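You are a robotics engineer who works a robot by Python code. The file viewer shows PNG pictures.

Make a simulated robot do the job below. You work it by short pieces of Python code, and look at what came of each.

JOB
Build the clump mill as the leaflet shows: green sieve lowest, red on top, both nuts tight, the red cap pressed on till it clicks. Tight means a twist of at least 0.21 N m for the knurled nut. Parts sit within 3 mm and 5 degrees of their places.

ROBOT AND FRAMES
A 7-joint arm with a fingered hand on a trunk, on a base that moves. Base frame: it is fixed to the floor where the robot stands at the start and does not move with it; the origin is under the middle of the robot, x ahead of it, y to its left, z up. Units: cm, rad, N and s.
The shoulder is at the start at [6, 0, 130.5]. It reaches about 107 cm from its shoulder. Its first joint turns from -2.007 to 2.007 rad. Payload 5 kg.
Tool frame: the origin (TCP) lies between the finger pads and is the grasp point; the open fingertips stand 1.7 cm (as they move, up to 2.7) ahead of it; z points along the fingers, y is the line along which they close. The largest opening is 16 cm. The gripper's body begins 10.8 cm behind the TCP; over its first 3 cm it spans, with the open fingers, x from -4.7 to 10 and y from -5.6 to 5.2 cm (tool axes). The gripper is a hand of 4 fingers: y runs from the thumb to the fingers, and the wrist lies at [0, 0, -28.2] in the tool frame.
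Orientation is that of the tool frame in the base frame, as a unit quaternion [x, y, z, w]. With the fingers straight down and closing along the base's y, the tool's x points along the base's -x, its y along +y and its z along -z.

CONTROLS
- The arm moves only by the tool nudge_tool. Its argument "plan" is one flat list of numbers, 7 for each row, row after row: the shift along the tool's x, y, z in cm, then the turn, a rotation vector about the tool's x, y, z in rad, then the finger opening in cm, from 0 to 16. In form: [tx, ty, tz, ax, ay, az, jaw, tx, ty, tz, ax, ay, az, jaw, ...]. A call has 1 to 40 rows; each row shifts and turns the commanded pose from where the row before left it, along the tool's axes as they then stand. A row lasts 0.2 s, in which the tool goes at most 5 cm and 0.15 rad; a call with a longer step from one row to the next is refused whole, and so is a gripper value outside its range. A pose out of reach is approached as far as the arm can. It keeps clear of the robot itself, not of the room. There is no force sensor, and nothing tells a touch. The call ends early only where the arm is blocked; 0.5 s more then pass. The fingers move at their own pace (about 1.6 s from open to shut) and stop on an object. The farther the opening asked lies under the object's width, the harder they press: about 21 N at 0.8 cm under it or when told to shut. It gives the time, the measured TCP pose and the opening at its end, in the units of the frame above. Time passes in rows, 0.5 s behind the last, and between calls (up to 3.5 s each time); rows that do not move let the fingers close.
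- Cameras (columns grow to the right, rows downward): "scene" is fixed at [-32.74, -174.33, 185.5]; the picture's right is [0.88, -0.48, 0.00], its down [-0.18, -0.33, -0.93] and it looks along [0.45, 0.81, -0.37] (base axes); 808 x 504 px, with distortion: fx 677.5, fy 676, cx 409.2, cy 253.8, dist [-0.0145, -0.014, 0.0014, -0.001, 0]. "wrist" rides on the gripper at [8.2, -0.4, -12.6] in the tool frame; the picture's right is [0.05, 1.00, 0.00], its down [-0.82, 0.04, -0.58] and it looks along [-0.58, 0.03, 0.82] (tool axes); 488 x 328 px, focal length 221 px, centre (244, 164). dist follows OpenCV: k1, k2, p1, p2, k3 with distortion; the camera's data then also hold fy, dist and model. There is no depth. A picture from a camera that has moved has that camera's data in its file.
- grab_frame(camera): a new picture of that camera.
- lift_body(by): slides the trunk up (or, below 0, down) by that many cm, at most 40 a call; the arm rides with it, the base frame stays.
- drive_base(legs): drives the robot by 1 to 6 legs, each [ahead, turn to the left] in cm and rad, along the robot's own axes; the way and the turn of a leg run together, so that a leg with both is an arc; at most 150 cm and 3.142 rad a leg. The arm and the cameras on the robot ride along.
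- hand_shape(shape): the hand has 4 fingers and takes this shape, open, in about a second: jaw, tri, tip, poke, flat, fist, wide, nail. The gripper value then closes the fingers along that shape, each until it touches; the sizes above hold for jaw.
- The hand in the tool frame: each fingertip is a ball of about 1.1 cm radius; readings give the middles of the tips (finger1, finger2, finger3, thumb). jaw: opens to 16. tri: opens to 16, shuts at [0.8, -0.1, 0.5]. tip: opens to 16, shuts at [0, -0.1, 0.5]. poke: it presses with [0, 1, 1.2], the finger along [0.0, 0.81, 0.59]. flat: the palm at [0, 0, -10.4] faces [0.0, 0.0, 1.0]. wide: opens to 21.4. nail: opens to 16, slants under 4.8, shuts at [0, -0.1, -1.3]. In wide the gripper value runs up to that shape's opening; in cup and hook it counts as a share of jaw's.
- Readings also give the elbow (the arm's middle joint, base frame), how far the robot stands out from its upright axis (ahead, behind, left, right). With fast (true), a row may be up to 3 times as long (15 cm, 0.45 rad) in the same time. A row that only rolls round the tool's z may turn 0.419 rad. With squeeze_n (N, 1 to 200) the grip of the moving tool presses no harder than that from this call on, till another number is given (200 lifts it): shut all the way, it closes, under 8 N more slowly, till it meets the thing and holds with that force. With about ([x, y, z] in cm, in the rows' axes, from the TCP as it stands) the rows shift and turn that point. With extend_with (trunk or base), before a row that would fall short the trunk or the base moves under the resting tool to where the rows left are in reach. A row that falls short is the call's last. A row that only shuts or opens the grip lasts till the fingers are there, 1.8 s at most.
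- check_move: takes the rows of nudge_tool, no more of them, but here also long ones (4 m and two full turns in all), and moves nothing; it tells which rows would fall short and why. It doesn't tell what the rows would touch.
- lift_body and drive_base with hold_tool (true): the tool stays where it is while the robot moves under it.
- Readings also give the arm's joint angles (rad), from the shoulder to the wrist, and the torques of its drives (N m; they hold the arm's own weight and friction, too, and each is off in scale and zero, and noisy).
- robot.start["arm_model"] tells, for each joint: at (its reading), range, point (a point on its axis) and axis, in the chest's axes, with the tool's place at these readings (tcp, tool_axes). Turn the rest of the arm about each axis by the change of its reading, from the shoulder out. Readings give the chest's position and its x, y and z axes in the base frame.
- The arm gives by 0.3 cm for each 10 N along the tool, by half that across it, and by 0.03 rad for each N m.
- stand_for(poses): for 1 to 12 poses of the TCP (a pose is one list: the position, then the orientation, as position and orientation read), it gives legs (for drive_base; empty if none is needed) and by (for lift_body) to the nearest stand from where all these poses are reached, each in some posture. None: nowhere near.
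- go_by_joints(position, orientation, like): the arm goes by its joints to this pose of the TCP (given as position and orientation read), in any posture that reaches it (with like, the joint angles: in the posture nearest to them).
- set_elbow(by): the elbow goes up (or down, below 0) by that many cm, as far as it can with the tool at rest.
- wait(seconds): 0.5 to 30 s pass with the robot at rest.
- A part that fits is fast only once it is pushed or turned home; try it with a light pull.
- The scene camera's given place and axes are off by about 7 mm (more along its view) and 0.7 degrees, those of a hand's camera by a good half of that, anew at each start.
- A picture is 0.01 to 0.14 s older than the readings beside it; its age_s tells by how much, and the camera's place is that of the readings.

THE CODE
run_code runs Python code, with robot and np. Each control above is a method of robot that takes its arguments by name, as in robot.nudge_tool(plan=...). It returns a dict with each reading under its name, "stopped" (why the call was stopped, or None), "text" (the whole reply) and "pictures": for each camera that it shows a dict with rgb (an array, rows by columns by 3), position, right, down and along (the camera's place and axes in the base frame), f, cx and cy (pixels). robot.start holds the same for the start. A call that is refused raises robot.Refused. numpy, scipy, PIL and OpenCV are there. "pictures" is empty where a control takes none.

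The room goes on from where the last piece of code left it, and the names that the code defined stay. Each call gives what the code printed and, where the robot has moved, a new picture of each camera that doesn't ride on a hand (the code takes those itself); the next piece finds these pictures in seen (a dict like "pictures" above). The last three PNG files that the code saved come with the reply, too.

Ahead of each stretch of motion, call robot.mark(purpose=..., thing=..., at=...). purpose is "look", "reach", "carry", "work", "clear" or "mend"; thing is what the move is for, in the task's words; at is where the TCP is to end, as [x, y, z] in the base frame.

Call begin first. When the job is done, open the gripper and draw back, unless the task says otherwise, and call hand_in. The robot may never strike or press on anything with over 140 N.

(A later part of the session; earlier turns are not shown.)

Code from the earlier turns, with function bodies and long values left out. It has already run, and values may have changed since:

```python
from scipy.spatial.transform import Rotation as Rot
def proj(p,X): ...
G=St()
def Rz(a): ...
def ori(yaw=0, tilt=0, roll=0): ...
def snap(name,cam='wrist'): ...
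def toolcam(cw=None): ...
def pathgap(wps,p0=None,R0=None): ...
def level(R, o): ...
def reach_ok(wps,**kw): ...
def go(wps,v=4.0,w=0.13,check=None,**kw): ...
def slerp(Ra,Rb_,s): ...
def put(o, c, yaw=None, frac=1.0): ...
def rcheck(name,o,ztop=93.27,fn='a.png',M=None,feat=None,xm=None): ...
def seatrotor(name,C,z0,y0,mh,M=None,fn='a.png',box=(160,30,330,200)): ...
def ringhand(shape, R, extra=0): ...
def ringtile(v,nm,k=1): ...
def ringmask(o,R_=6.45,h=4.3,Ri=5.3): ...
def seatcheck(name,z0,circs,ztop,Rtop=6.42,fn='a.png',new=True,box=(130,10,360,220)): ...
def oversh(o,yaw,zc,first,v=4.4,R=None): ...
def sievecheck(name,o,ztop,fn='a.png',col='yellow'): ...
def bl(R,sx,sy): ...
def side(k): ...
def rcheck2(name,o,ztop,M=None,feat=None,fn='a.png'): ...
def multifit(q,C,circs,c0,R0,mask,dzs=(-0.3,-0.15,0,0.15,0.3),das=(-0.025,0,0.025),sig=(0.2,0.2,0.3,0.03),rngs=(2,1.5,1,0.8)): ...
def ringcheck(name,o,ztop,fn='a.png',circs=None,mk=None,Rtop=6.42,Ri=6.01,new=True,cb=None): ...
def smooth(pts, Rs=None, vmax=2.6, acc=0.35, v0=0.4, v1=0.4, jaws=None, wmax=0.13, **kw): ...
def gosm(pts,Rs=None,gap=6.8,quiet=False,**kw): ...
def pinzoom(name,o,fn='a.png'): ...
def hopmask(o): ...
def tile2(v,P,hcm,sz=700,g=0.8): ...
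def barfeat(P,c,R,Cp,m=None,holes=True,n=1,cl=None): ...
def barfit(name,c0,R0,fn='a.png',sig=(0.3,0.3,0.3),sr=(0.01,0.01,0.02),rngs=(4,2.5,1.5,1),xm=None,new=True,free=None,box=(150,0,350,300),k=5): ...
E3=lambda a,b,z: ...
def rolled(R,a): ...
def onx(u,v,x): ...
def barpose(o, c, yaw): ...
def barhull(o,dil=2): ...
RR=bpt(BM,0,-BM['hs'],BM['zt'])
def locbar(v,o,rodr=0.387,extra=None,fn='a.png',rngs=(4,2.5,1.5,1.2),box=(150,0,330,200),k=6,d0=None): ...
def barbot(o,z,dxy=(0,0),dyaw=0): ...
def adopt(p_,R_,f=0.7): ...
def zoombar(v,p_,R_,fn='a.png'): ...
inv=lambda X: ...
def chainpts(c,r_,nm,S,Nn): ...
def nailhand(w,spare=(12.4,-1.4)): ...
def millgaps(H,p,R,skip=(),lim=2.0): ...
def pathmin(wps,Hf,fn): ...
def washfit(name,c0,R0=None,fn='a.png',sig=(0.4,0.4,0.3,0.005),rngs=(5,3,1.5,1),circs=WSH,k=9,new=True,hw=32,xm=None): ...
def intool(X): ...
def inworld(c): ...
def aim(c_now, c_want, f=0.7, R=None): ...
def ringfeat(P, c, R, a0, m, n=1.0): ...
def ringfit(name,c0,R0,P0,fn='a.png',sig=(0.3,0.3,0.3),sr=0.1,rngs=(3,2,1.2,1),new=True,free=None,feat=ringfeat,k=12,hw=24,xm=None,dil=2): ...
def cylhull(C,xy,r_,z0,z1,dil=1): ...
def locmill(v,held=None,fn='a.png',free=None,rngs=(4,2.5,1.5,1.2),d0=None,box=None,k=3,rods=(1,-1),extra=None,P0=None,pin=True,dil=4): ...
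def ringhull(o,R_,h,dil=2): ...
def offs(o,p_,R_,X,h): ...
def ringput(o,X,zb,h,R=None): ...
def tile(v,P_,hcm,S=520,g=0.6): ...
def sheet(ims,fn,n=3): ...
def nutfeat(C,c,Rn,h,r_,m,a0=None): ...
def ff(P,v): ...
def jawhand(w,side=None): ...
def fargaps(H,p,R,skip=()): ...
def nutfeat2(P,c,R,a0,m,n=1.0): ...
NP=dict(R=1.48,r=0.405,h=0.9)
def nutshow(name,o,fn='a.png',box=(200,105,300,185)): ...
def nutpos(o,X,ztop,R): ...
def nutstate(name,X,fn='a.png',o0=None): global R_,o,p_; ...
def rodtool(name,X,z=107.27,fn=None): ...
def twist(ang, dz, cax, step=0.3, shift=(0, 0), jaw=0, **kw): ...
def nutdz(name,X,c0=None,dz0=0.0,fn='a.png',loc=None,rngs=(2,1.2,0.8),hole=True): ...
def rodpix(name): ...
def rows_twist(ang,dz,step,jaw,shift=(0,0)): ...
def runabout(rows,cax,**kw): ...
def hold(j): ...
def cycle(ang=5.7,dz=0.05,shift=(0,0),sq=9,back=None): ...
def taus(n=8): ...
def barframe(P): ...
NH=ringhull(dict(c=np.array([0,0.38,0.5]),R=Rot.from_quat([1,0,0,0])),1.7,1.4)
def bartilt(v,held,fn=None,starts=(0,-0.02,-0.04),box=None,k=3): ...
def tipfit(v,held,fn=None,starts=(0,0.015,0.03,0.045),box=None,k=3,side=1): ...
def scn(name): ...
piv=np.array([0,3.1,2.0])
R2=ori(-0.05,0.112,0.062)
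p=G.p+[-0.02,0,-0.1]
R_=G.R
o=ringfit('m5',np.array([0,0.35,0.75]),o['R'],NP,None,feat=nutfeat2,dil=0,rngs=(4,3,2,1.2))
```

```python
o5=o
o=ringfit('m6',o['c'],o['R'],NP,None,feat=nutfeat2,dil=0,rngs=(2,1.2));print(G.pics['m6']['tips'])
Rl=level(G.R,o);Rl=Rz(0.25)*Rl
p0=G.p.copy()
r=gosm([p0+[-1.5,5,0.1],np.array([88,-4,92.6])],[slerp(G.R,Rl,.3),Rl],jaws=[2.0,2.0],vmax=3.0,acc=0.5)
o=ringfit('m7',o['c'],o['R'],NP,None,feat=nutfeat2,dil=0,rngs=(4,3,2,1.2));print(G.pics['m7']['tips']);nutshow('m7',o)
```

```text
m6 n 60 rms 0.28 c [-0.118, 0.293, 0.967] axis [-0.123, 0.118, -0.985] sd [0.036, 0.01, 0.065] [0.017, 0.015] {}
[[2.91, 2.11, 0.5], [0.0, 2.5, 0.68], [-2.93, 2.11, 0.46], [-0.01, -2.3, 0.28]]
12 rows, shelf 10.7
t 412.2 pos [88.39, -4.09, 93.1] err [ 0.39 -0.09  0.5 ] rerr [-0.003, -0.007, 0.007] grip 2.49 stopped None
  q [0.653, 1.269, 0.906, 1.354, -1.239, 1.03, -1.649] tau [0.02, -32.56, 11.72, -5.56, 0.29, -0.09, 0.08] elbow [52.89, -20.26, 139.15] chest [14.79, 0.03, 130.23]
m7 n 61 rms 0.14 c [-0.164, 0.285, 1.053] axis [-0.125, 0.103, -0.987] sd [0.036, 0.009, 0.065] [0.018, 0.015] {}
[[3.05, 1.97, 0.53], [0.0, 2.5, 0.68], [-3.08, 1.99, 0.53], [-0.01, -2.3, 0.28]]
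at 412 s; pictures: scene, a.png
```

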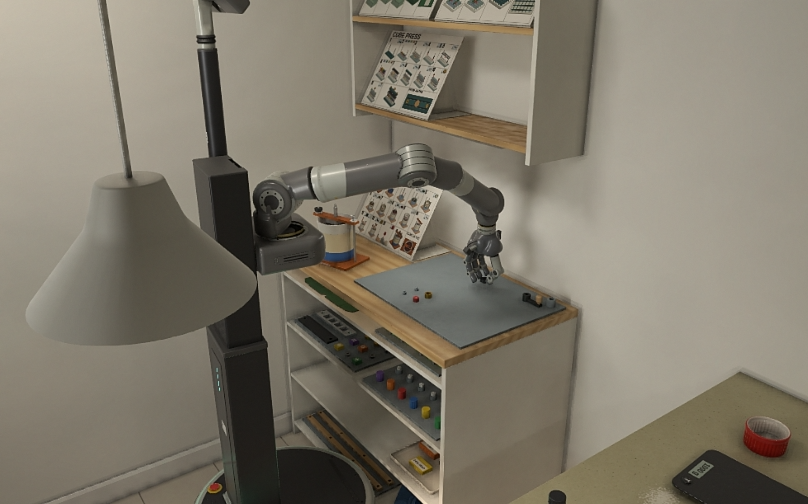

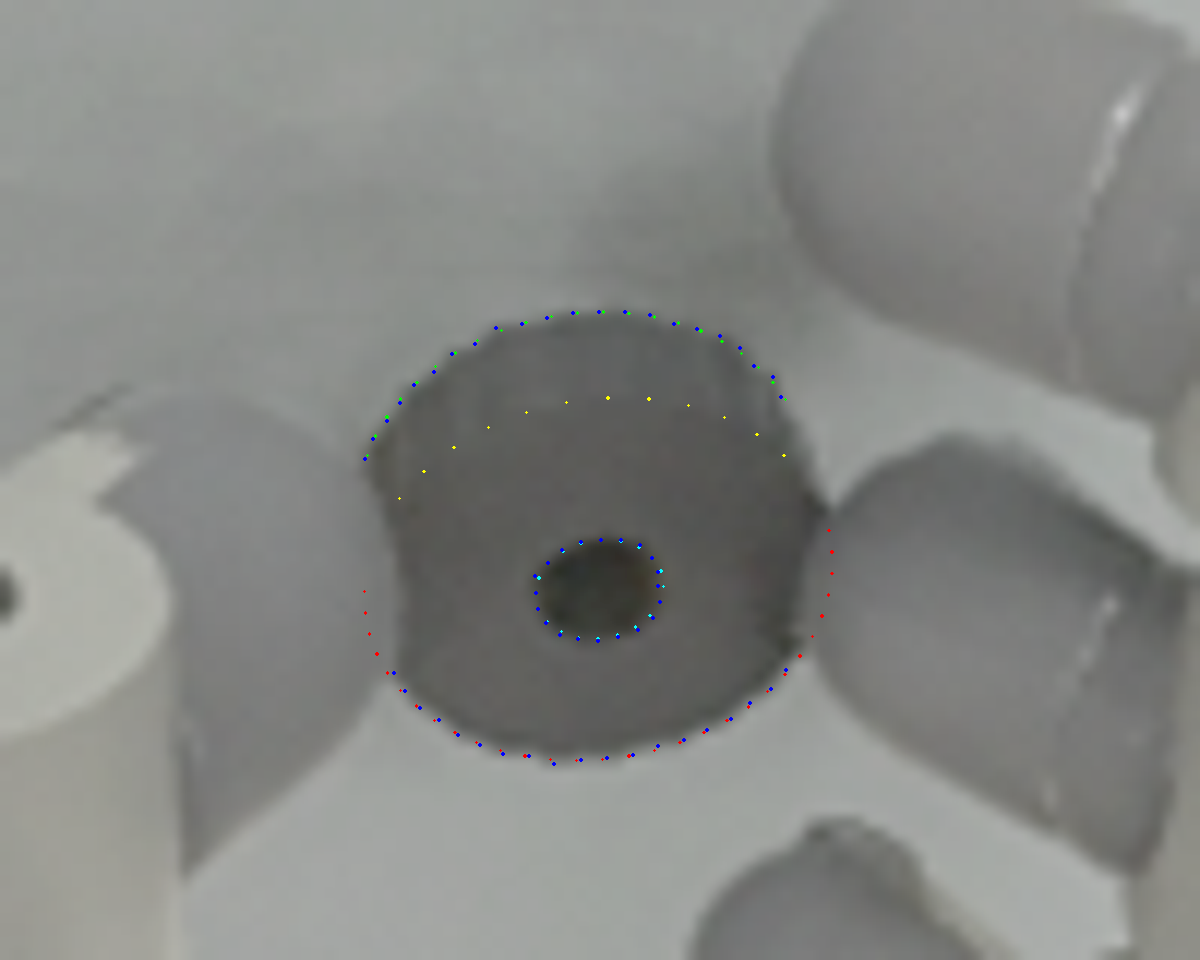

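```python
NP=dict(R=1.465,r=0.41,h=0.89)
o=ringfit('m7',np.array([-0.06,0.29,0.88]),o['R'],NP,None,feat=nutfeat2,dil=0,rngs=(2,1.2),new=False,sig=(.3,.3,.06))
lev=lambda y_:level(ori(y_),o)
Re=lev(2.35);pe=np.array([*RR[:2],107.27+1.1+1.4])-Re.apply(o['c'])
pts=[np.array([79,6,97.5]),np.array([67,21,106]),pe+[1.8,-4.0,2.0],pe+[0.2,-0.4,1.0],pe]
Rs=[lev(y_) for y_ in(0.8,1.6,2.2,2.33,2.35)]
wps=smooth(pts,Rs,vmax=3.6,acc=0.5);H=jawhand(2.6,2.0)
print(len(wps),pathmin(wps,H,millgaps),pathgap(wps)[0].min(),reach_ok(wps[1::2]+wps[-1:])[0],millgaps(H,pe-[0,0,2.4],Re))
r=gosm(pts,Rs,jaws=[2.0]*5,vmax=3.6,acc=0.5)
o7=o;o=ringfit('m8',o['c'],o['R'],NP,None,feat=nutfeat2,dil=0,rngs=(3,2,1.2,1),sig=(.3,.3,.06));nutshow('m8',o);print(G.pics['m8']['tips'])
p_,R_=locmill('m8',ringhull(o,1.5,1.4),fn='b.png');offs(o,p_,R_,RR,1.4)
```

```text
m7 n 61 rms 0.11 c [-0.066, 0.277, 0.895] axis [-0.131, 0.105, -0.986] sd [0.025, 0.009, 0.044] [0.018, 0.013] {}
23 {} 8.0 True {'rodR': (0.6, 'f2'), 'bar': (1.56, 'th')}
23 rows, shelf 8.0
t 417.3 pos [59.43, 37.15, 110.81] err [ 0.14 -0.11  0.19] rerr [-0.003, -0.007, 0.001] grip 2.45 stopped None
  q [0.122, 1.021, 1.264, 1.712, -1.297, 1.482, -2.99] tau [0.74, -25.42, 13.57, -5.46, 0.19, 0.26, 0.16] elbow [54.8, 0.05, 149.72] chest [14.74, 0.05, 130.4]
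m8 n 55 rms 0.17 c [-0.065, 0.249, 0.93] axis [-0.125, 0.119, -0.985] sd [0.025, 0.009, 0.044] [0.017, 0.011] {}
[[3.05, 1.97, 0.53], [-0.04, 2.35, 0.73], [-3.08, 1.99, 0.53], [-0.01, -2.3, 0.28]]
loc n 95 rms 0.25 d [0.019, 0.084, -0.087, -0.001, 0.004, 0.003] sd [0.017, 0.018, 0.023, 0.001, 0.001, 0.001] {}
hole-rod in tool axes [-0.122, -0.007, -1.155] axis [-0.007, -0.011, 1.0] p-G.p [0.083, 0.042, 0.094]
at 417 s; pictures: scene, a.png, b.png
```

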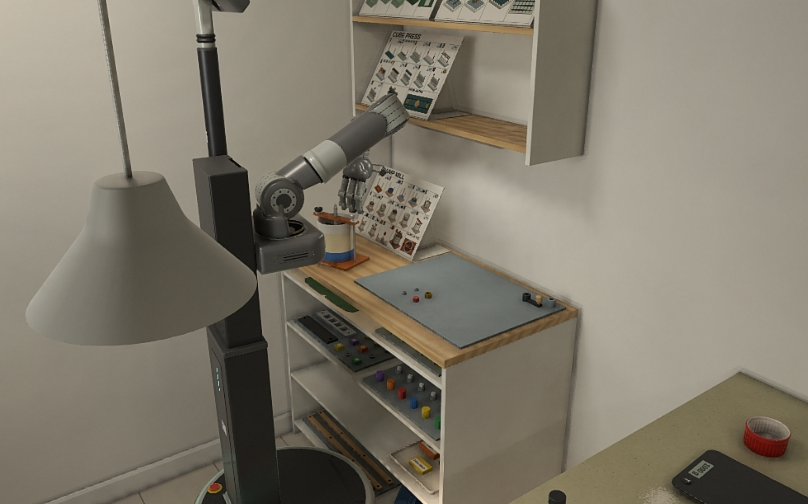

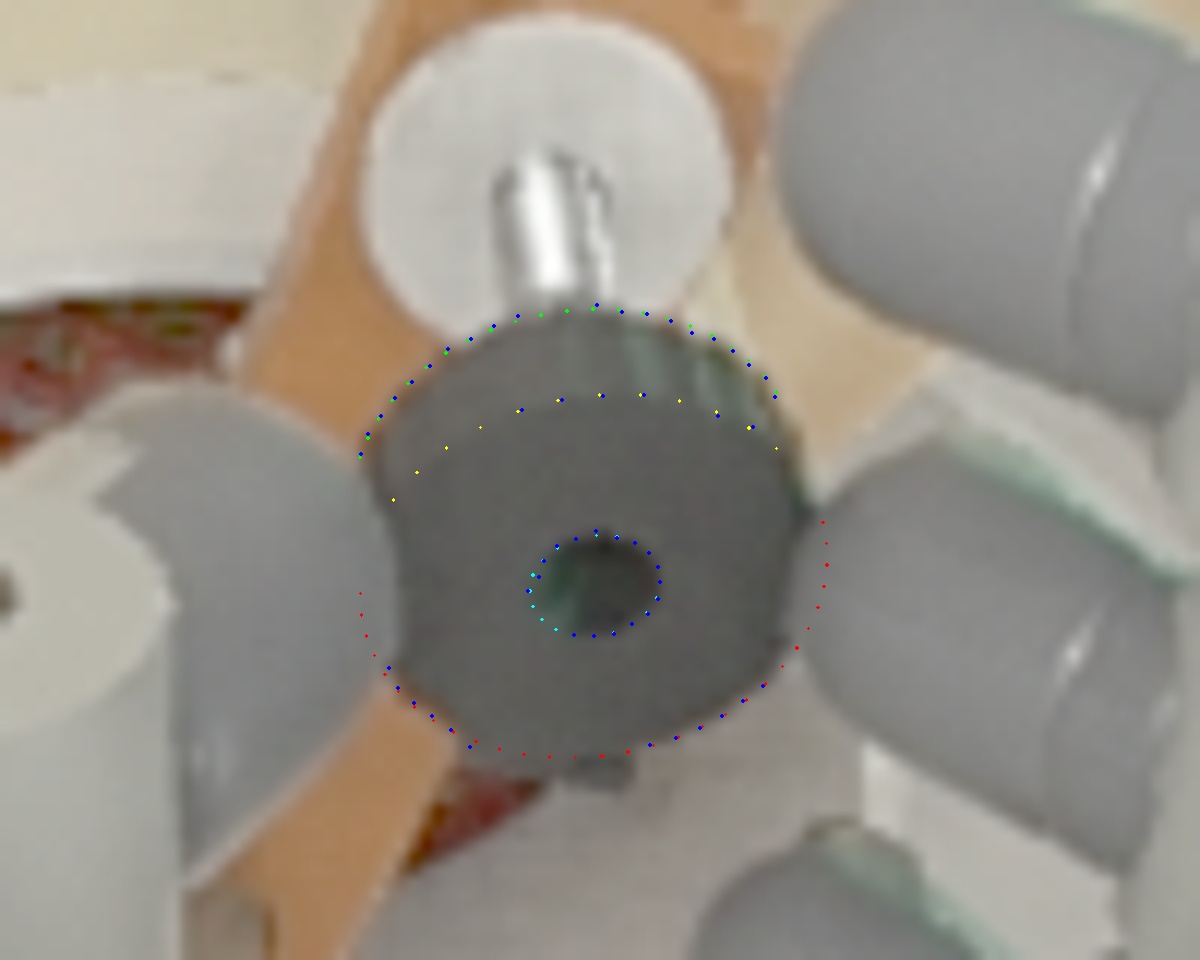

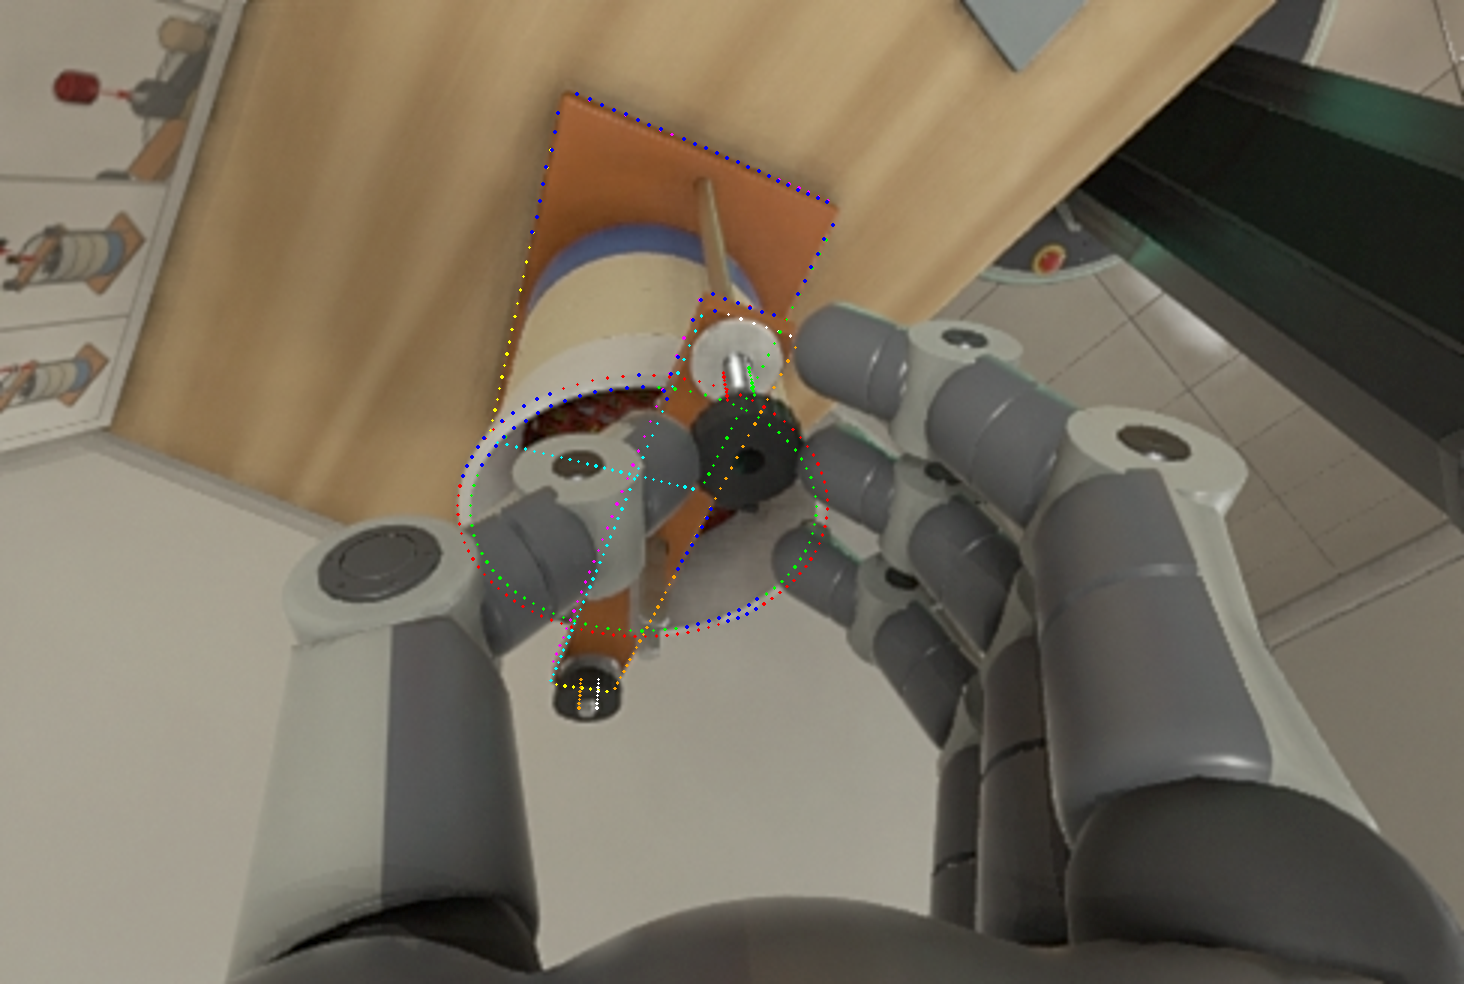

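```python
adopt(p_,R_,0.75);R1=Rz(-0.08)*slerp(G.R,level(G.R,o),0.6)
def nutpos(o,X,ztop,R): return np.array([*X[:2],ztop-1.0])-R.apply(o['c']+o['R'].apply([0,0,-1.0]))
r=go([(nutpos(o,RR,108.95,R1),R1,2.0,0.45),(nutpos(o,RR,108.0,R1),R1,2.0,0.28)])
o=ringfit('m9',o['c'],o['R'],NP,None,feat=nutfeat2,dil=0,rngs=(3,2,1.2,1),sig=(.3,.3,.1));nutshow('m9',o);print(G.pics['m9']['tips'])
p_,R_=locmill('m9',ringhull(o,1.5,1.4),fn=None);offs(o,p_,R_,RR,1.4);print((p_+R_.apply(o['c']))-RR)
```

```text
t 419.0 pos [59.37, 37.12, 109.01] err [ 0.09 -0.1   0.13] rerr [0.002, -0.006, 0.001] grip 2.45 stopped None
  q [0.117, 1.04, 1.239, 1.724, -1.299, 1.44, -2.897] tau [-0.38, -25.38, 12.86, -6.3, 0.46, 0.41, 0.11] elbow [55.14, -0.06, 148.7] chest [14.75, 0.04, 130.4]
m9 n 58 rms 0.17 c [-0.065, 0.249, 0.932] axis [-0.126, 0.105, -0.986] sd [0.031, 0.009, 0.054] [0.018, 0.012] {}
[[3.05, 1.97, 0.53], [-0.04, 2.35, 0.73], [-3.08, 1.99, 0.53], [-0.01, -2.3, 0.28]]
loc n 79 rms 0.21 d [0.1, 0.144, -0.14, 0.0, 0.005, 0.0] sd [0.019, 0.017, 0.021, 0.001, 0.001, 0.001] {}
hole-rod in tool axes [0.136, -0.119, 0.634] axis [0.007, 0.007, 1.0] p-G.p [0.083, 0.004, 0.018]
[ 0.08 -0.    0.74]
at 419 s; pictures: scene, a.png
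```

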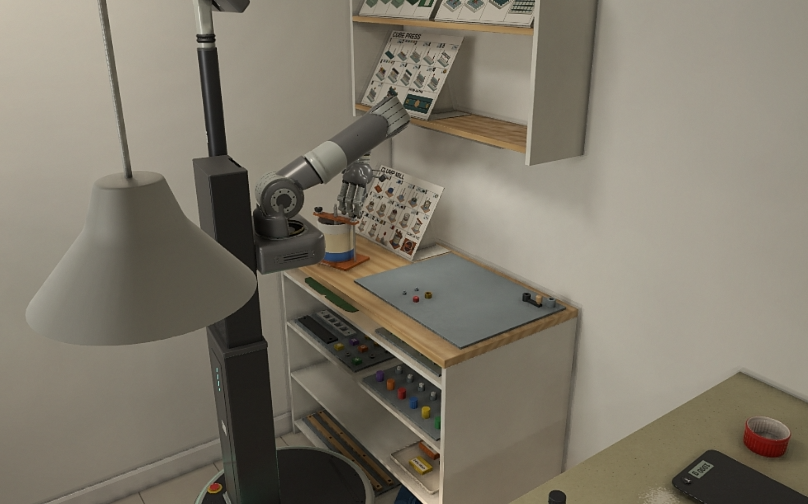

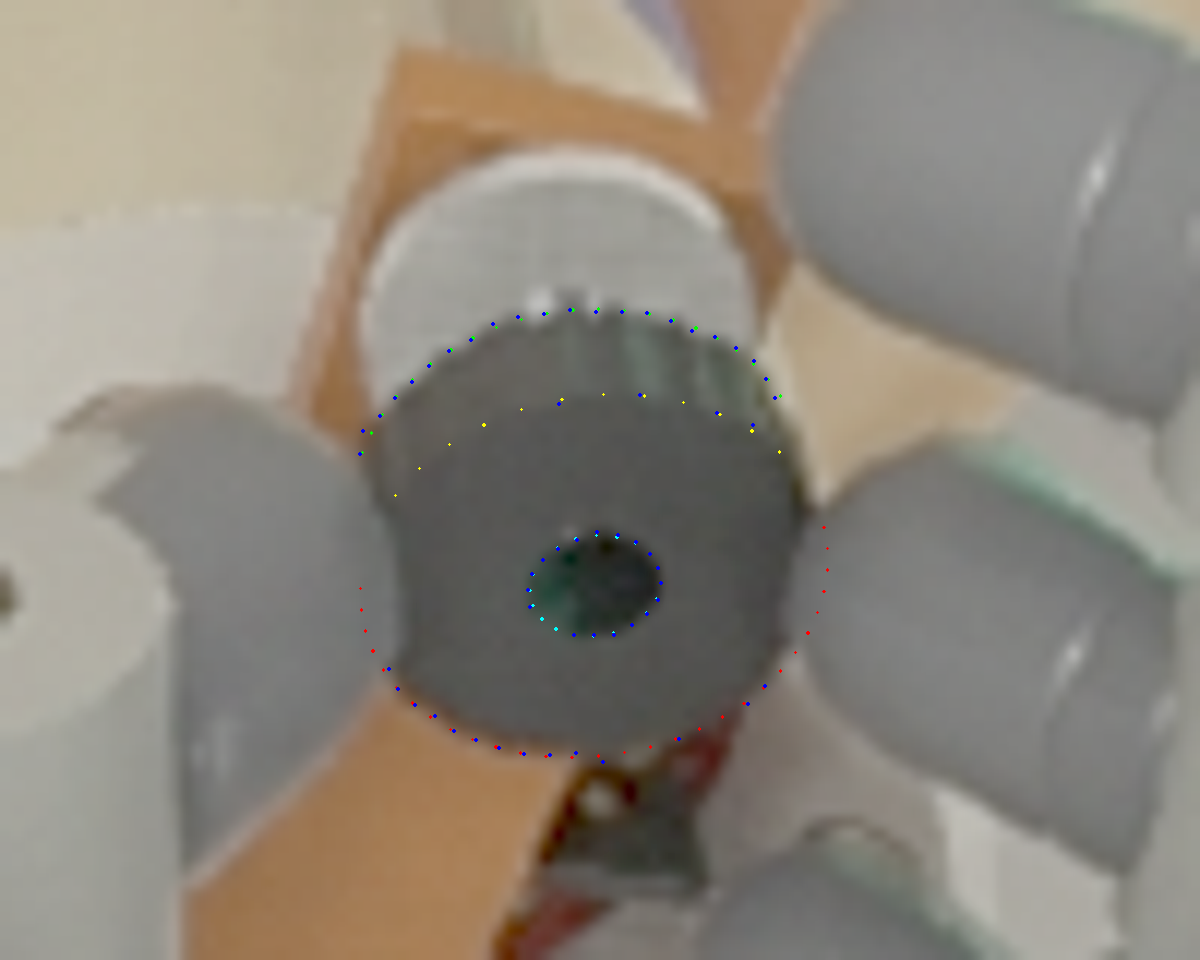

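```python
adopt(p_,R_,0.6);R1=G.R
r=go([(G.p+[0,0,-0.72],R1,2.0,0.25)])
q=snap('m10');print(q['tips']);p_,R_=locmill('m10',NH,fn=None);P=nutdz('m10',RR,None,dz0=0.1,loc=(p_,R_),rngs=(3,2,1.2,0.8))
```

```text
t 419.9 pos [59.34, 37.07, 108.35] err [ 0.01 -0.15  0.18] rerr [0.0, -0.007, 0.002] grip 2.46 stopped None
  q [0.119, 1.061, 1.246, 1.726, -1.323, 1.443, -2.885] tau [0.15, -25.0, 13.18, -5.13, 0.2, -0.08, 0.06] elbow [55.54, -0.05, 148.46] chest [14.75, 0.03, 130.4]
[[3.05, 1.97, 0.53], [-0.04, 2.35, 0.73], [-3.08, 1.99, 0.53], [-0.01, -2.3, 0.28]]
loc n 90 rms 0.28 d [-0.047, 0.026, -0.172, -0.0, 0.005, 0.002] sd [0.017, 0.016, 0.019, 0.001, 0.001, 0.001] {}
m10 n 56 rod top [0.025, 0.255, 1.049] nut top - rod top 0.12 +- 0.017 [0.313, 0.45, 1.463]
at 420 s; pictures: scene, a.png
```

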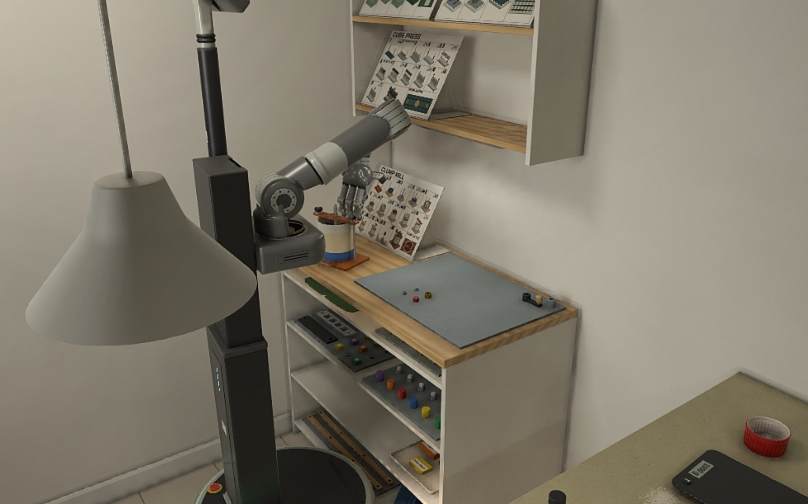

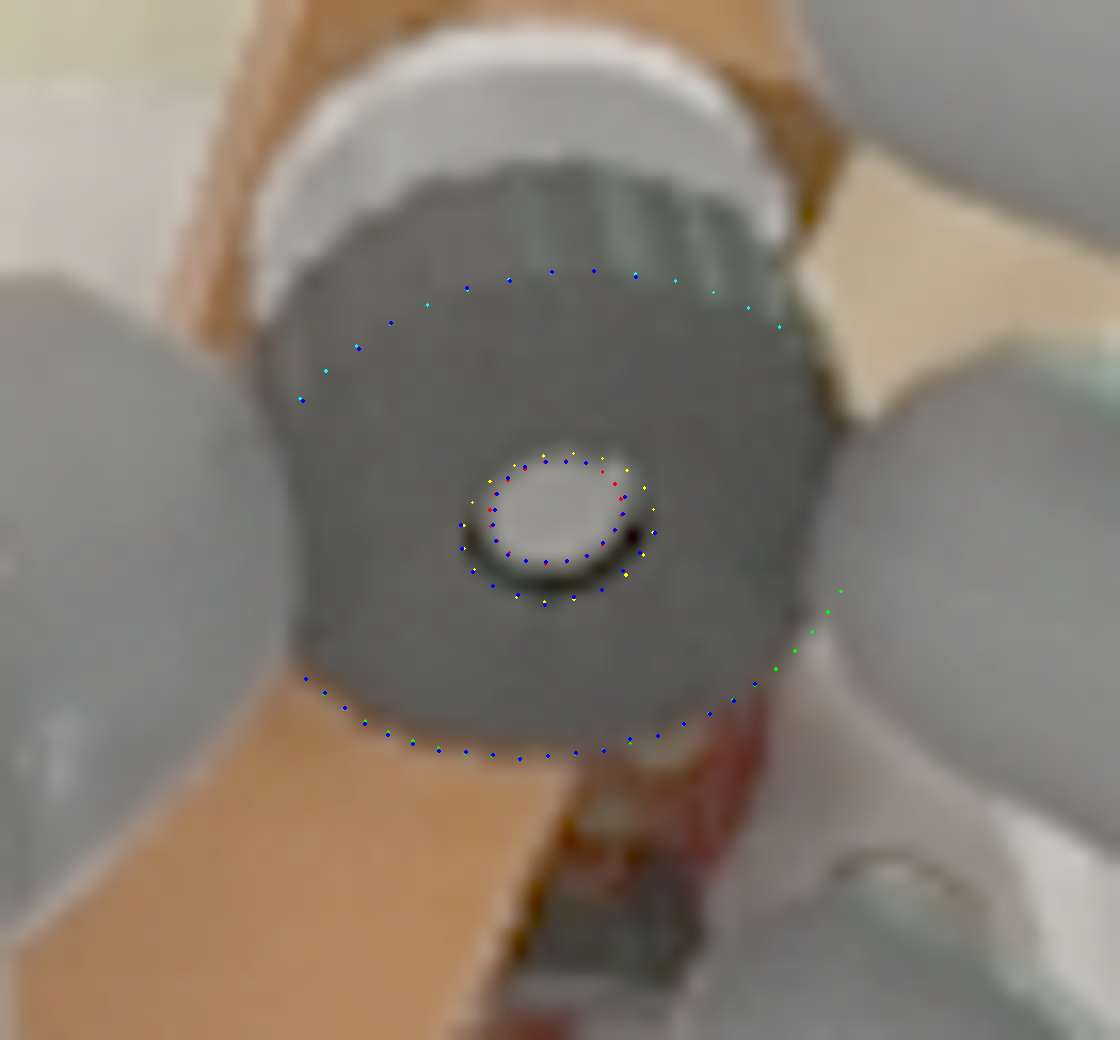

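```python
adopt(p_,R_,0.7);X=p_+R_.apply(P['c']);print(X-RR)
robot.mark(purpose='work',thing='knurled nut',at=[58.9,37.1,107.4])
R2=ori(2.40);p=np.array([*X[:2],107.27])-R2.apply([0.03,0.35,0.52])
r=go([(G.p,G.R,4.4),(p,R2,4.5,0.4)],w=0.08)
q=snap('m11');print(q['tips']);p_,R_=locmill('m11',NH,fn=None);P=nutdz('m11',RR,rodpix('m11'),dz0=0.1,loc=(p_,R_),rngs=(3,2,1.2,0.8));print(R_.apply([0,0,1]).round(3).tolist(),(p_-G.p).round(2))
```

```text
[ 0.11 -0.04 -0.02]
t 422.1 pos [59.07, 37.26, 107.87] err [-0.15 -0.11  0.08] rerr [0.001, -0.003, -0.006] grip 4.37 stopped None
  q [0.094, 0.99, 1.229, 1.838, -1.428, 1.349, -2.817] tau [0.45, -23.37, 12.53, -5.67, 0.11, 0.22, 0.14] elbow [54.02, 0.54, 150.37] chest [14.78, 0.02, 130.4]
[[3.03, 3.23, 0.55], [0.01, 3.32, 0.58], [-3.02, 3.29, 0.57], [-0.05, -3.51, 0.42]]
loc n 111 rms 0.25 d [-0.029, 0.121, -0.156, 0.004, -0.002, -0.003] sd [0.014, 0.013, 0.016, 0.001, 0.001, 0.001] {}
m11 n 66 rod top [0.16, 0.264, 0.455] nut top - rod top 0.127 +- 0.019 [0.306, 0.445, 1.461]
[0.002, 0.003, -1.0] [-0.29 -0.06 -0.07]
at 422 s; pictures: scene, a.png
```

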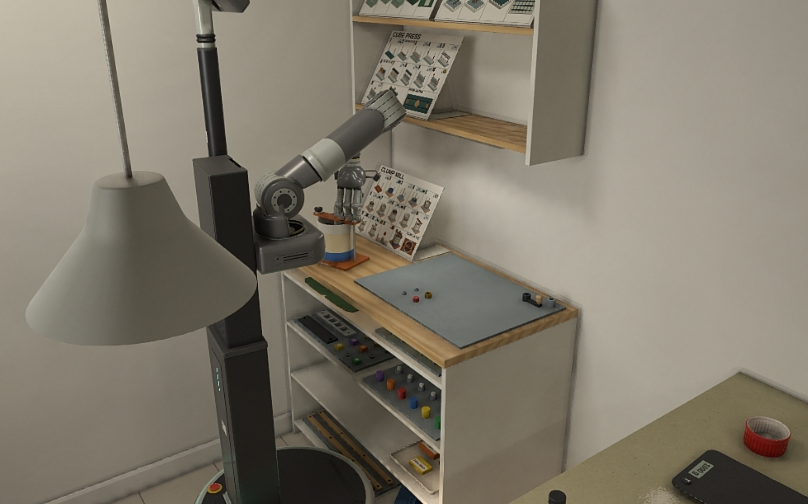

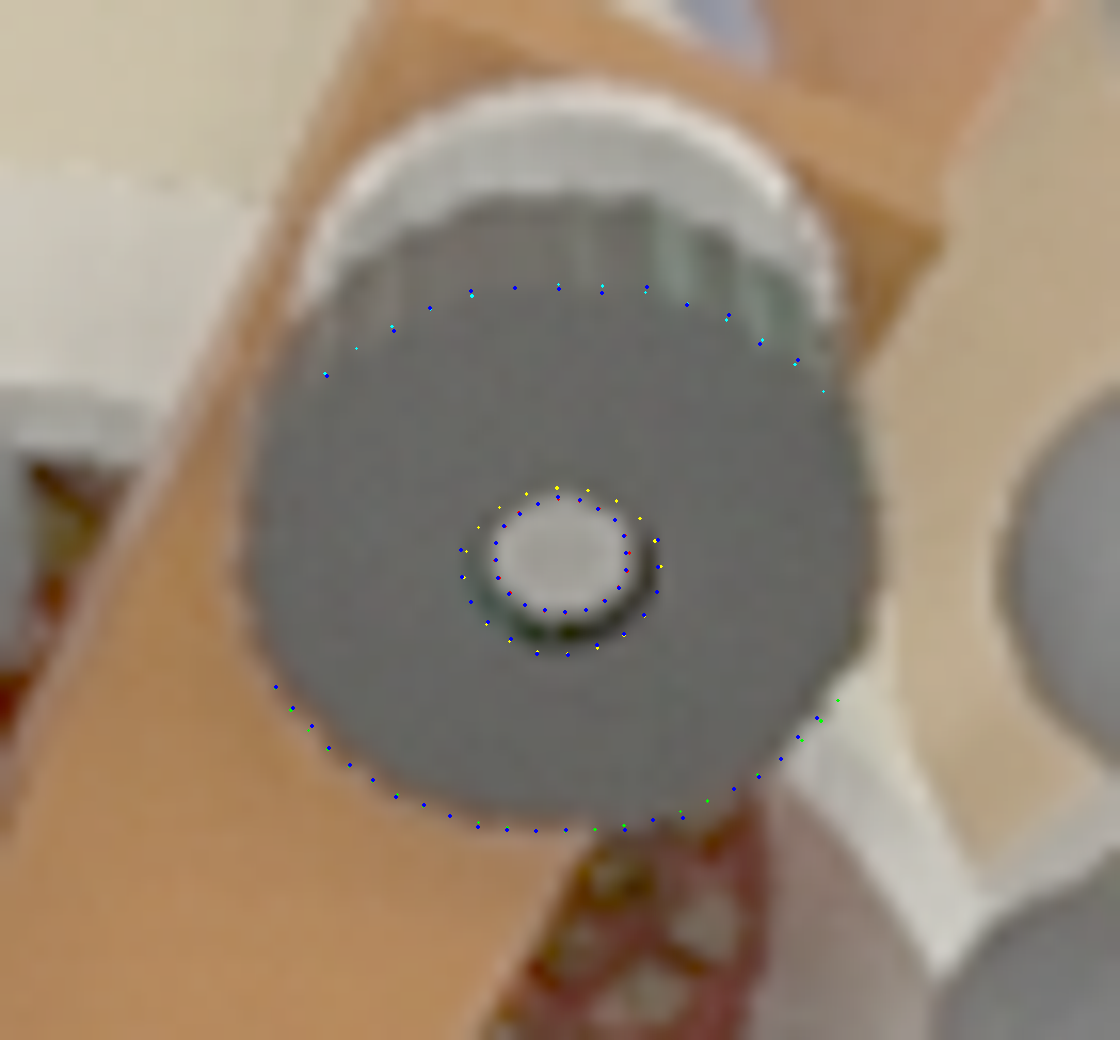

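```python
CAX=(0.02,0.36)
r=runabout([[0.1,-0.07,0,0,0,0,2.0]]+hold(2.0)*2+rows_twist(5.75,0.08,0.38,2.0),CAX,squeeze_n=9)
def nchk(name,X,dz0,fn='a.png',hole=False):
    global p_,R_,P
    q=snap(name);print(q['tips']);p_,R_=locmill(name,NH,fn=None)
    T=toolcam();best=None
    for dx in(-0.12,0,0.12):
      for dy in(-0.12,0,0.12):
        c=np.array([CAX[0]+0.03+dx,CAX[1]+dy,R_.inv().apply(np.array([*X[:2],107.27])-p_)[2]])
        import io,contextlib
        with contextlib.redirect_stdout(io.StringIO()):
            try: Q=nutdz(name,X,tuple(proj(T,c[None])[0]),dz0=dz0,loc=(p_,R_),hole=hole,fn=None)
            except Exception: continue
        if best is None or Q['_n']/(Q['_rms']+.3)>best['_n']/(best['_rms']+.3): best=Q
    P=nutdz(name,X,tuple(proj(T,best['c'][None])[0]),dz0=best['dz'],loc=(p_,R_),hole=hole,fn=fn);return P
P=nchk('m12',RR,0.0,hole=True)
```

```text
t 426.4 pos [59.14, 37.39, 107.7] err [-0.03 -0.04 -0.01] rerr [0.002, -0.004, -0.006] grip 2.28 stopped None
  q [-0.22, 0.654, 0.703, 1.841, -0.822, 0.99, 2.728] tau [0.87, -24.89, 5.18, -6.54, -0.28, 0.18, 0.13] elbow [45.69, 8.54, 159.43] chest [14.71, 0.12, 130.45]
[[3.0, 1.88, 0.53], [-0.02, 2.56, 0.72], [-2.94, 1.79, 0.51], [-0.05, -2.25, 0.3]]
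loc n 134 rms 0.12 d [-0.043, 0.191, -0.14, -0.001, 0.004, 0.003] sd [0.012, 0.013, 0.012, 0.001, 0.001, 0.001] {}
m12 n 63 rod top [0.052, 0.368, 0.361] nut top - rod top 0.014 +- 0.02 [0.309, 0.471, 1.462]
at 426 s; pictures: scene, a.png
```

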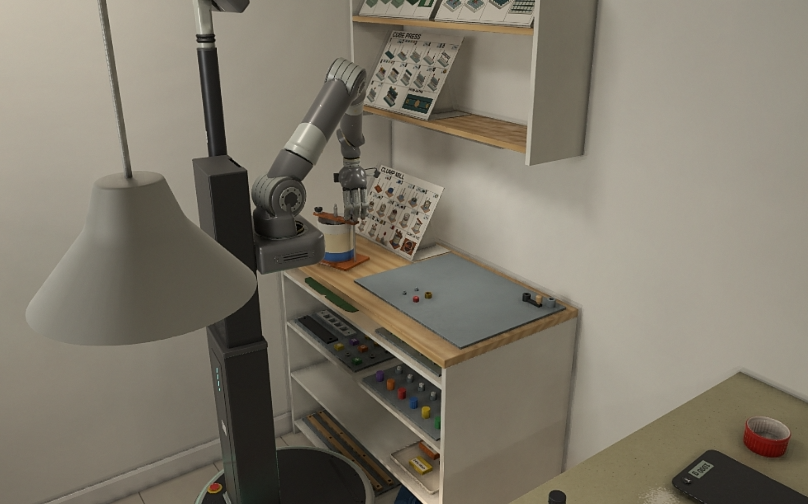

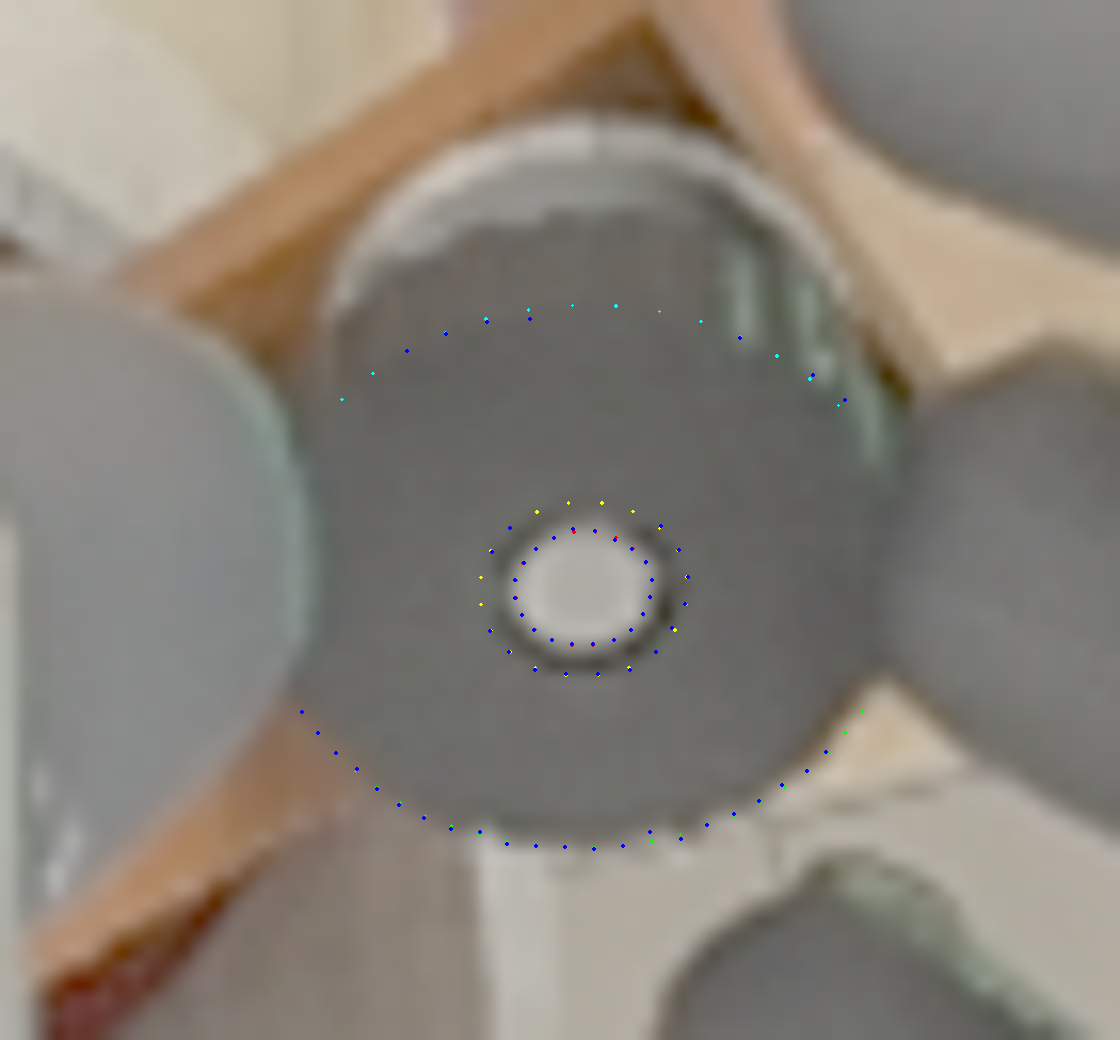

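```python
for i in range(3):
    r=cycle(5.75,0.06)
    P=nchk('m%d'%(13+i),RR,-0.1-0.114*i)
    if abs(P['c'][0]-0.04)>0.22 or abs(P['c'][1]-0.36)>0.22 or abs(P['dz']-(-0.1-0.114*i))>0.08: print('check');break
```

```text
t 436.2 pos [59.07, 37.38, 107.65] err [-0.1  -0.05 -0.  ] rerr [0.002, -0.002, -0.006] grip 2.2 stopped None
  q [-0.208, 0.66, 0.723, 1.841, -0.834, 0.997, 2.735] tau [0.01, -26.0, 6.62, -7.89, 0.14, -0.01, 0.16] elbow [45.88, 8.1, 159.06] chest [14.93, -0.05, 130.33]
[[3.01, 1.77, 0.5], [-0.02, 2.56, 0.72], [-2.94, 1.79, 0.51], [0.01, -2.3, 0.49]]
loc n 130 rms 0.26 d [-0.034, 0.199, -0.046, 0.001, 0.005, 0.003] sd [0.012, 0.013, 0.012, 0.001, 0.001, 0.001] {}
m13 n 49 rod top [0.098, 0.325, 0.322] nut top - rod top -0.13 +- 0.022 [0.307, 0.45, 1.473]
t 446.1 pos [59.12, 37.35, 107.65] err [-0.05 -0.08  0.06] rerr [0.002, -0.002, -0.004] grip 2.22 stopped None
  q [-0.201, 0.667, 0.733, 1.838, -0.846, 1.005, 2.735] tau [-0.11, -26.04, 7.12, -8.41, 0.05, -0.28, 0.17] elbow [45.85, 7.84, 158.93] chest [14.91, -0.04, 130.32]
[[3.01, 1.77, 0.5], [0.02, 2.51, 0.71], [-2.94, 1.79, 0.51], [0.01, -2.3, 0.49]]
loc n 132 rms 0.11 d [-0.052, 0.022, -0.104, 0.001, 0.005, 0.003] sd [0.012, 0.012, 0.012, 0.001, 0.001, 0.001] {}
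m14 n 50 rod top [0.02, 0.33, 0.33] nut top - rod top -0.247 +- 0.021 [0.301, 0.45, 1.466]
t 455.6 pos [59.11, 37.33, 107.68] err [-0.06 -0.1   0.15] rerr [0.001, -0.006, -0.008] grip 2.19 stopped None
  q [-0.185, 0.674, 0.754, 1.84, -0.873, 1.011, 2.756] tau [0.18, -24.41, 7.44, -8.02, -0.03, -0.13, 0.1] elbow [46.42, 7.58, 158.72] chest [14.84, 0.05, 130.4]
[[3.12, 1.89, 0.54], [0.02, 2.51, 0.71], [-3.04, 1.94, 0.45], [0.01, -2.3, 0.49]]
loc n 136 rms 0.24 d [-0.083, 0.189, 0.011, 0.002, 0.007, 0.004] sd [0.012, 0.012, 0.012, 0.001, 0.001, 0.001] {}
m15 n 51 rod top [0.028, 0.313, 0.349] nut top - rod top -0.362 +- 0.022 [0.299, 0.45, 1.467]
at 456 s; pictures: scene, a.png
```

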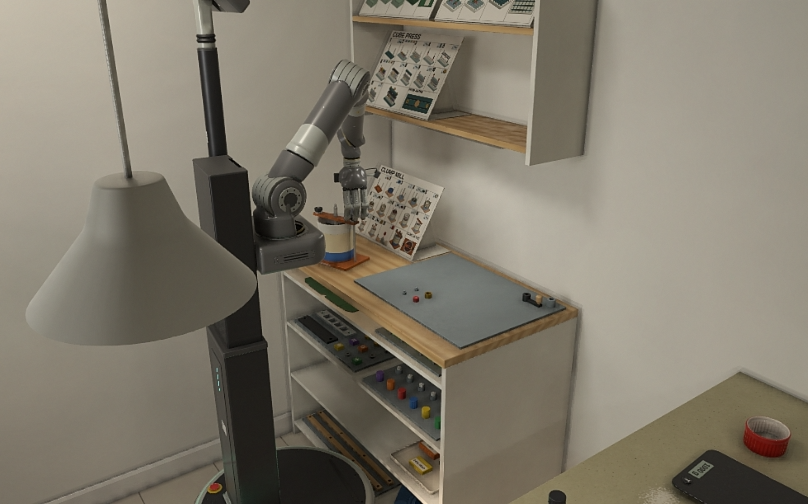

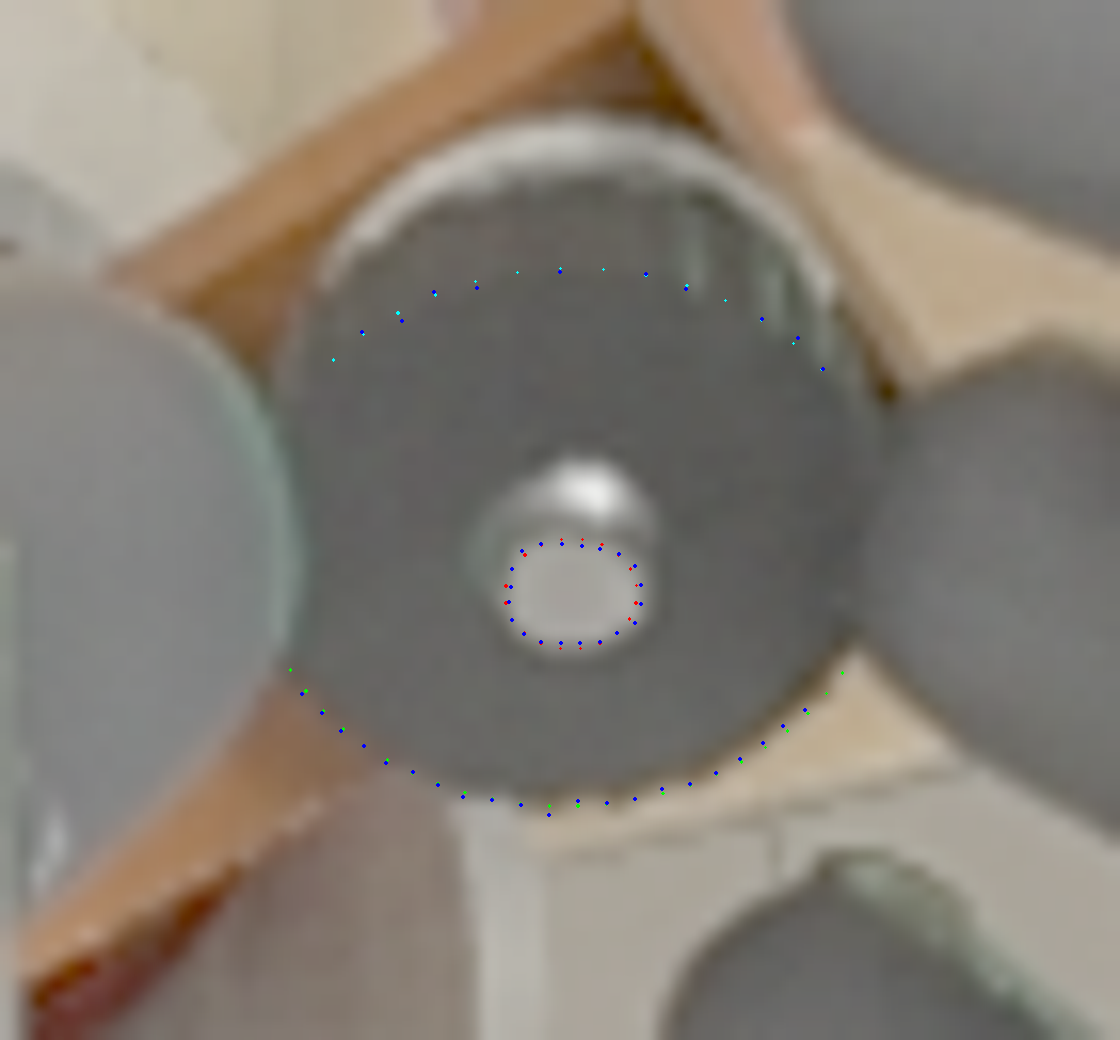

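```python
r=runabout(hold(4.5)+rows_twist(-5.75,0.17,0.41,4.5)+hold(2.0)*2+rows_twist(1.6,0.03,0.38,2.0),CAX,squeeze_n=16)
P=nchk('m16',RR,-0.39)
```

```text
t 463.0 pos [59.33, 36.63, 107.67] err [-0.06 -0.21  0.34] rerr [0.002, -0.006, -0.007] grip 2.32 stopped None
  q [0.091, 0.948, 1.187, 1.854, -1.374, 1.29, -1.215] tau [1.78, -24.75, 10.19, -6.85, -1.12, -0.17, 0.03] elbow [53.45, 0.92, 151.84] chest [14.81, 0.03, 130.36]
[[3.0, 1.91, 0.65], [-0.04, 2.73, 0.63], [-3.0, 1.98, 0.54], [0.01, -2.17, 0.33]]
loc n 86 rms 0.24 d [0.032, 0.032, -0.141, 0.003, -0.0, 0.001] sd [0.015, 0.022, 0.02, 0.001, 0.001, 0.001] {}
m16 n 47 rod top [0.026, 0.468, 0.169] nut top - rod top -0.402 +- 0.021 [0.304, 0.45, 1.46]
at 463 s; pictures: scene, a.png
```

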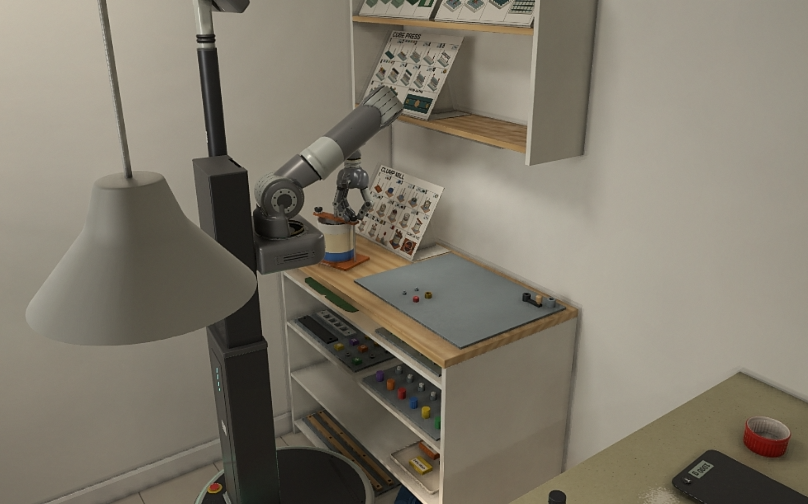

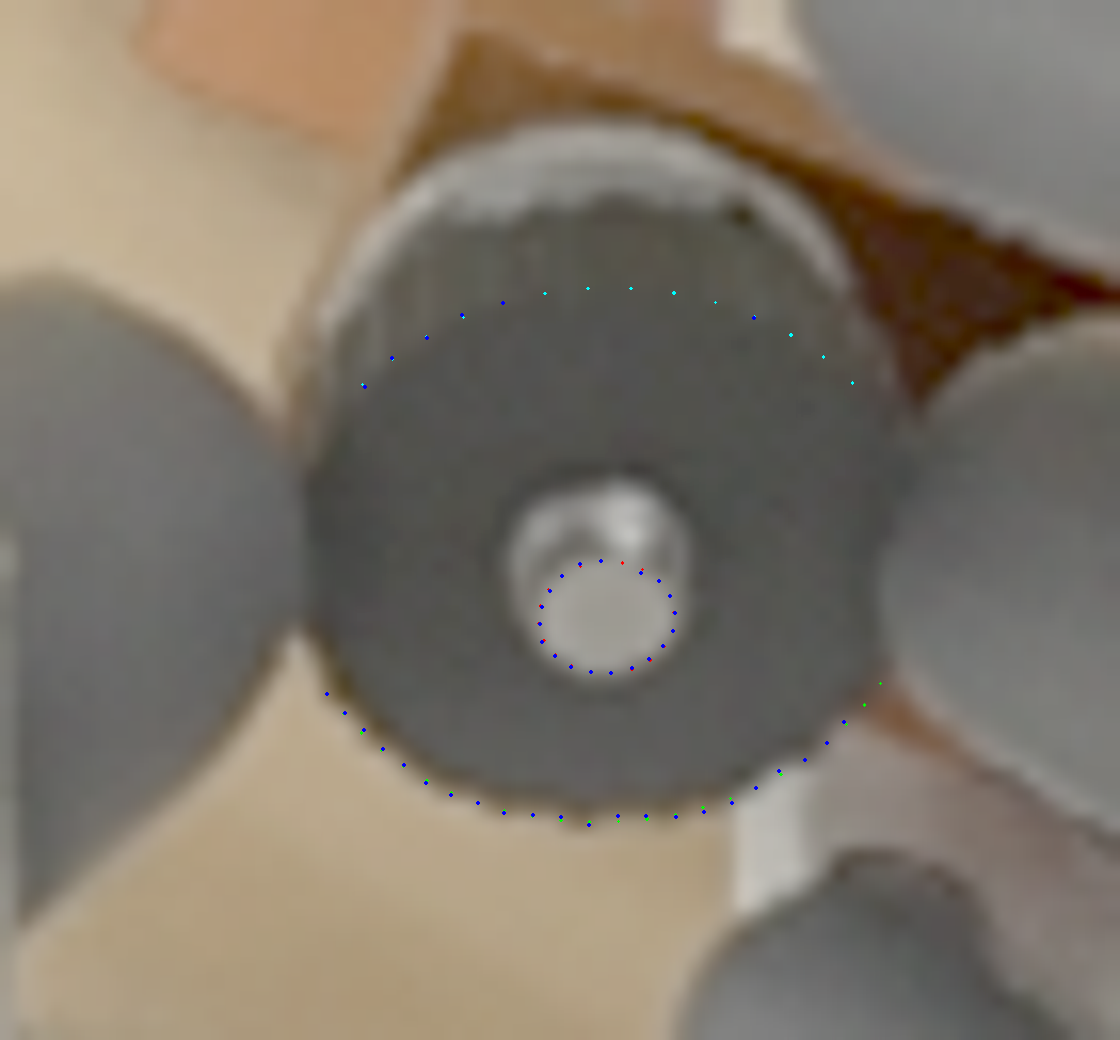

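```python
r=runabout(rows_twist(1.0,0.02,0.34,2.0,shift=(0,0.06)),CAX)
P=nchk('m17',RR,-0.42);tipfit('m17',NH,None,starts=(0,),side=-1);
```

```text
t 464.3 pos [58.87, 36.78, 107.44] err [-0.15  0.02  0.13] rerr [-0.003, -0.006, -0.008] grip 2.33 stopped None
  q [0.056, 0.885, 1.121, 1.861, -1.283, 1.225, -0.229] tau [2.82, -24.63, 9.42, -6.49, -0.67, 0.29, 0.23] elbow [51.91, 2.09, 153.43] chest [14.82, 0.09, 130.35]
[[3.0, 1.8, 0.47], [-0.04, 2.73, 0.63], [-3.06, 1.75, 0.49], [0.01, -2.17, 0.33]]
loc n 124 rms 0.28 d [0.057, -0.112, -0.022, 0.003, 0.001, -0.0] sd [0.013, 0.009, 0.015, 0.001, 0.001, 0.001] {}
m17 n 56 rod top [0.041, 0.44, 0.131] nut top - rod top -0.393 +- 0.019 [0.31, 0.45, 1.465]
m17 0 n 122 0.26 [0.029, -0.08, -0.025, 0.001, -0.001, 0.001] {'th': -0.001, 'tb': -0.01, 'zl': 105.135, 'a': 0.031, 'sh': [-0.023, -0.042]} [0.01 0.01]
at 464 s; pictures: scene, a.png
```

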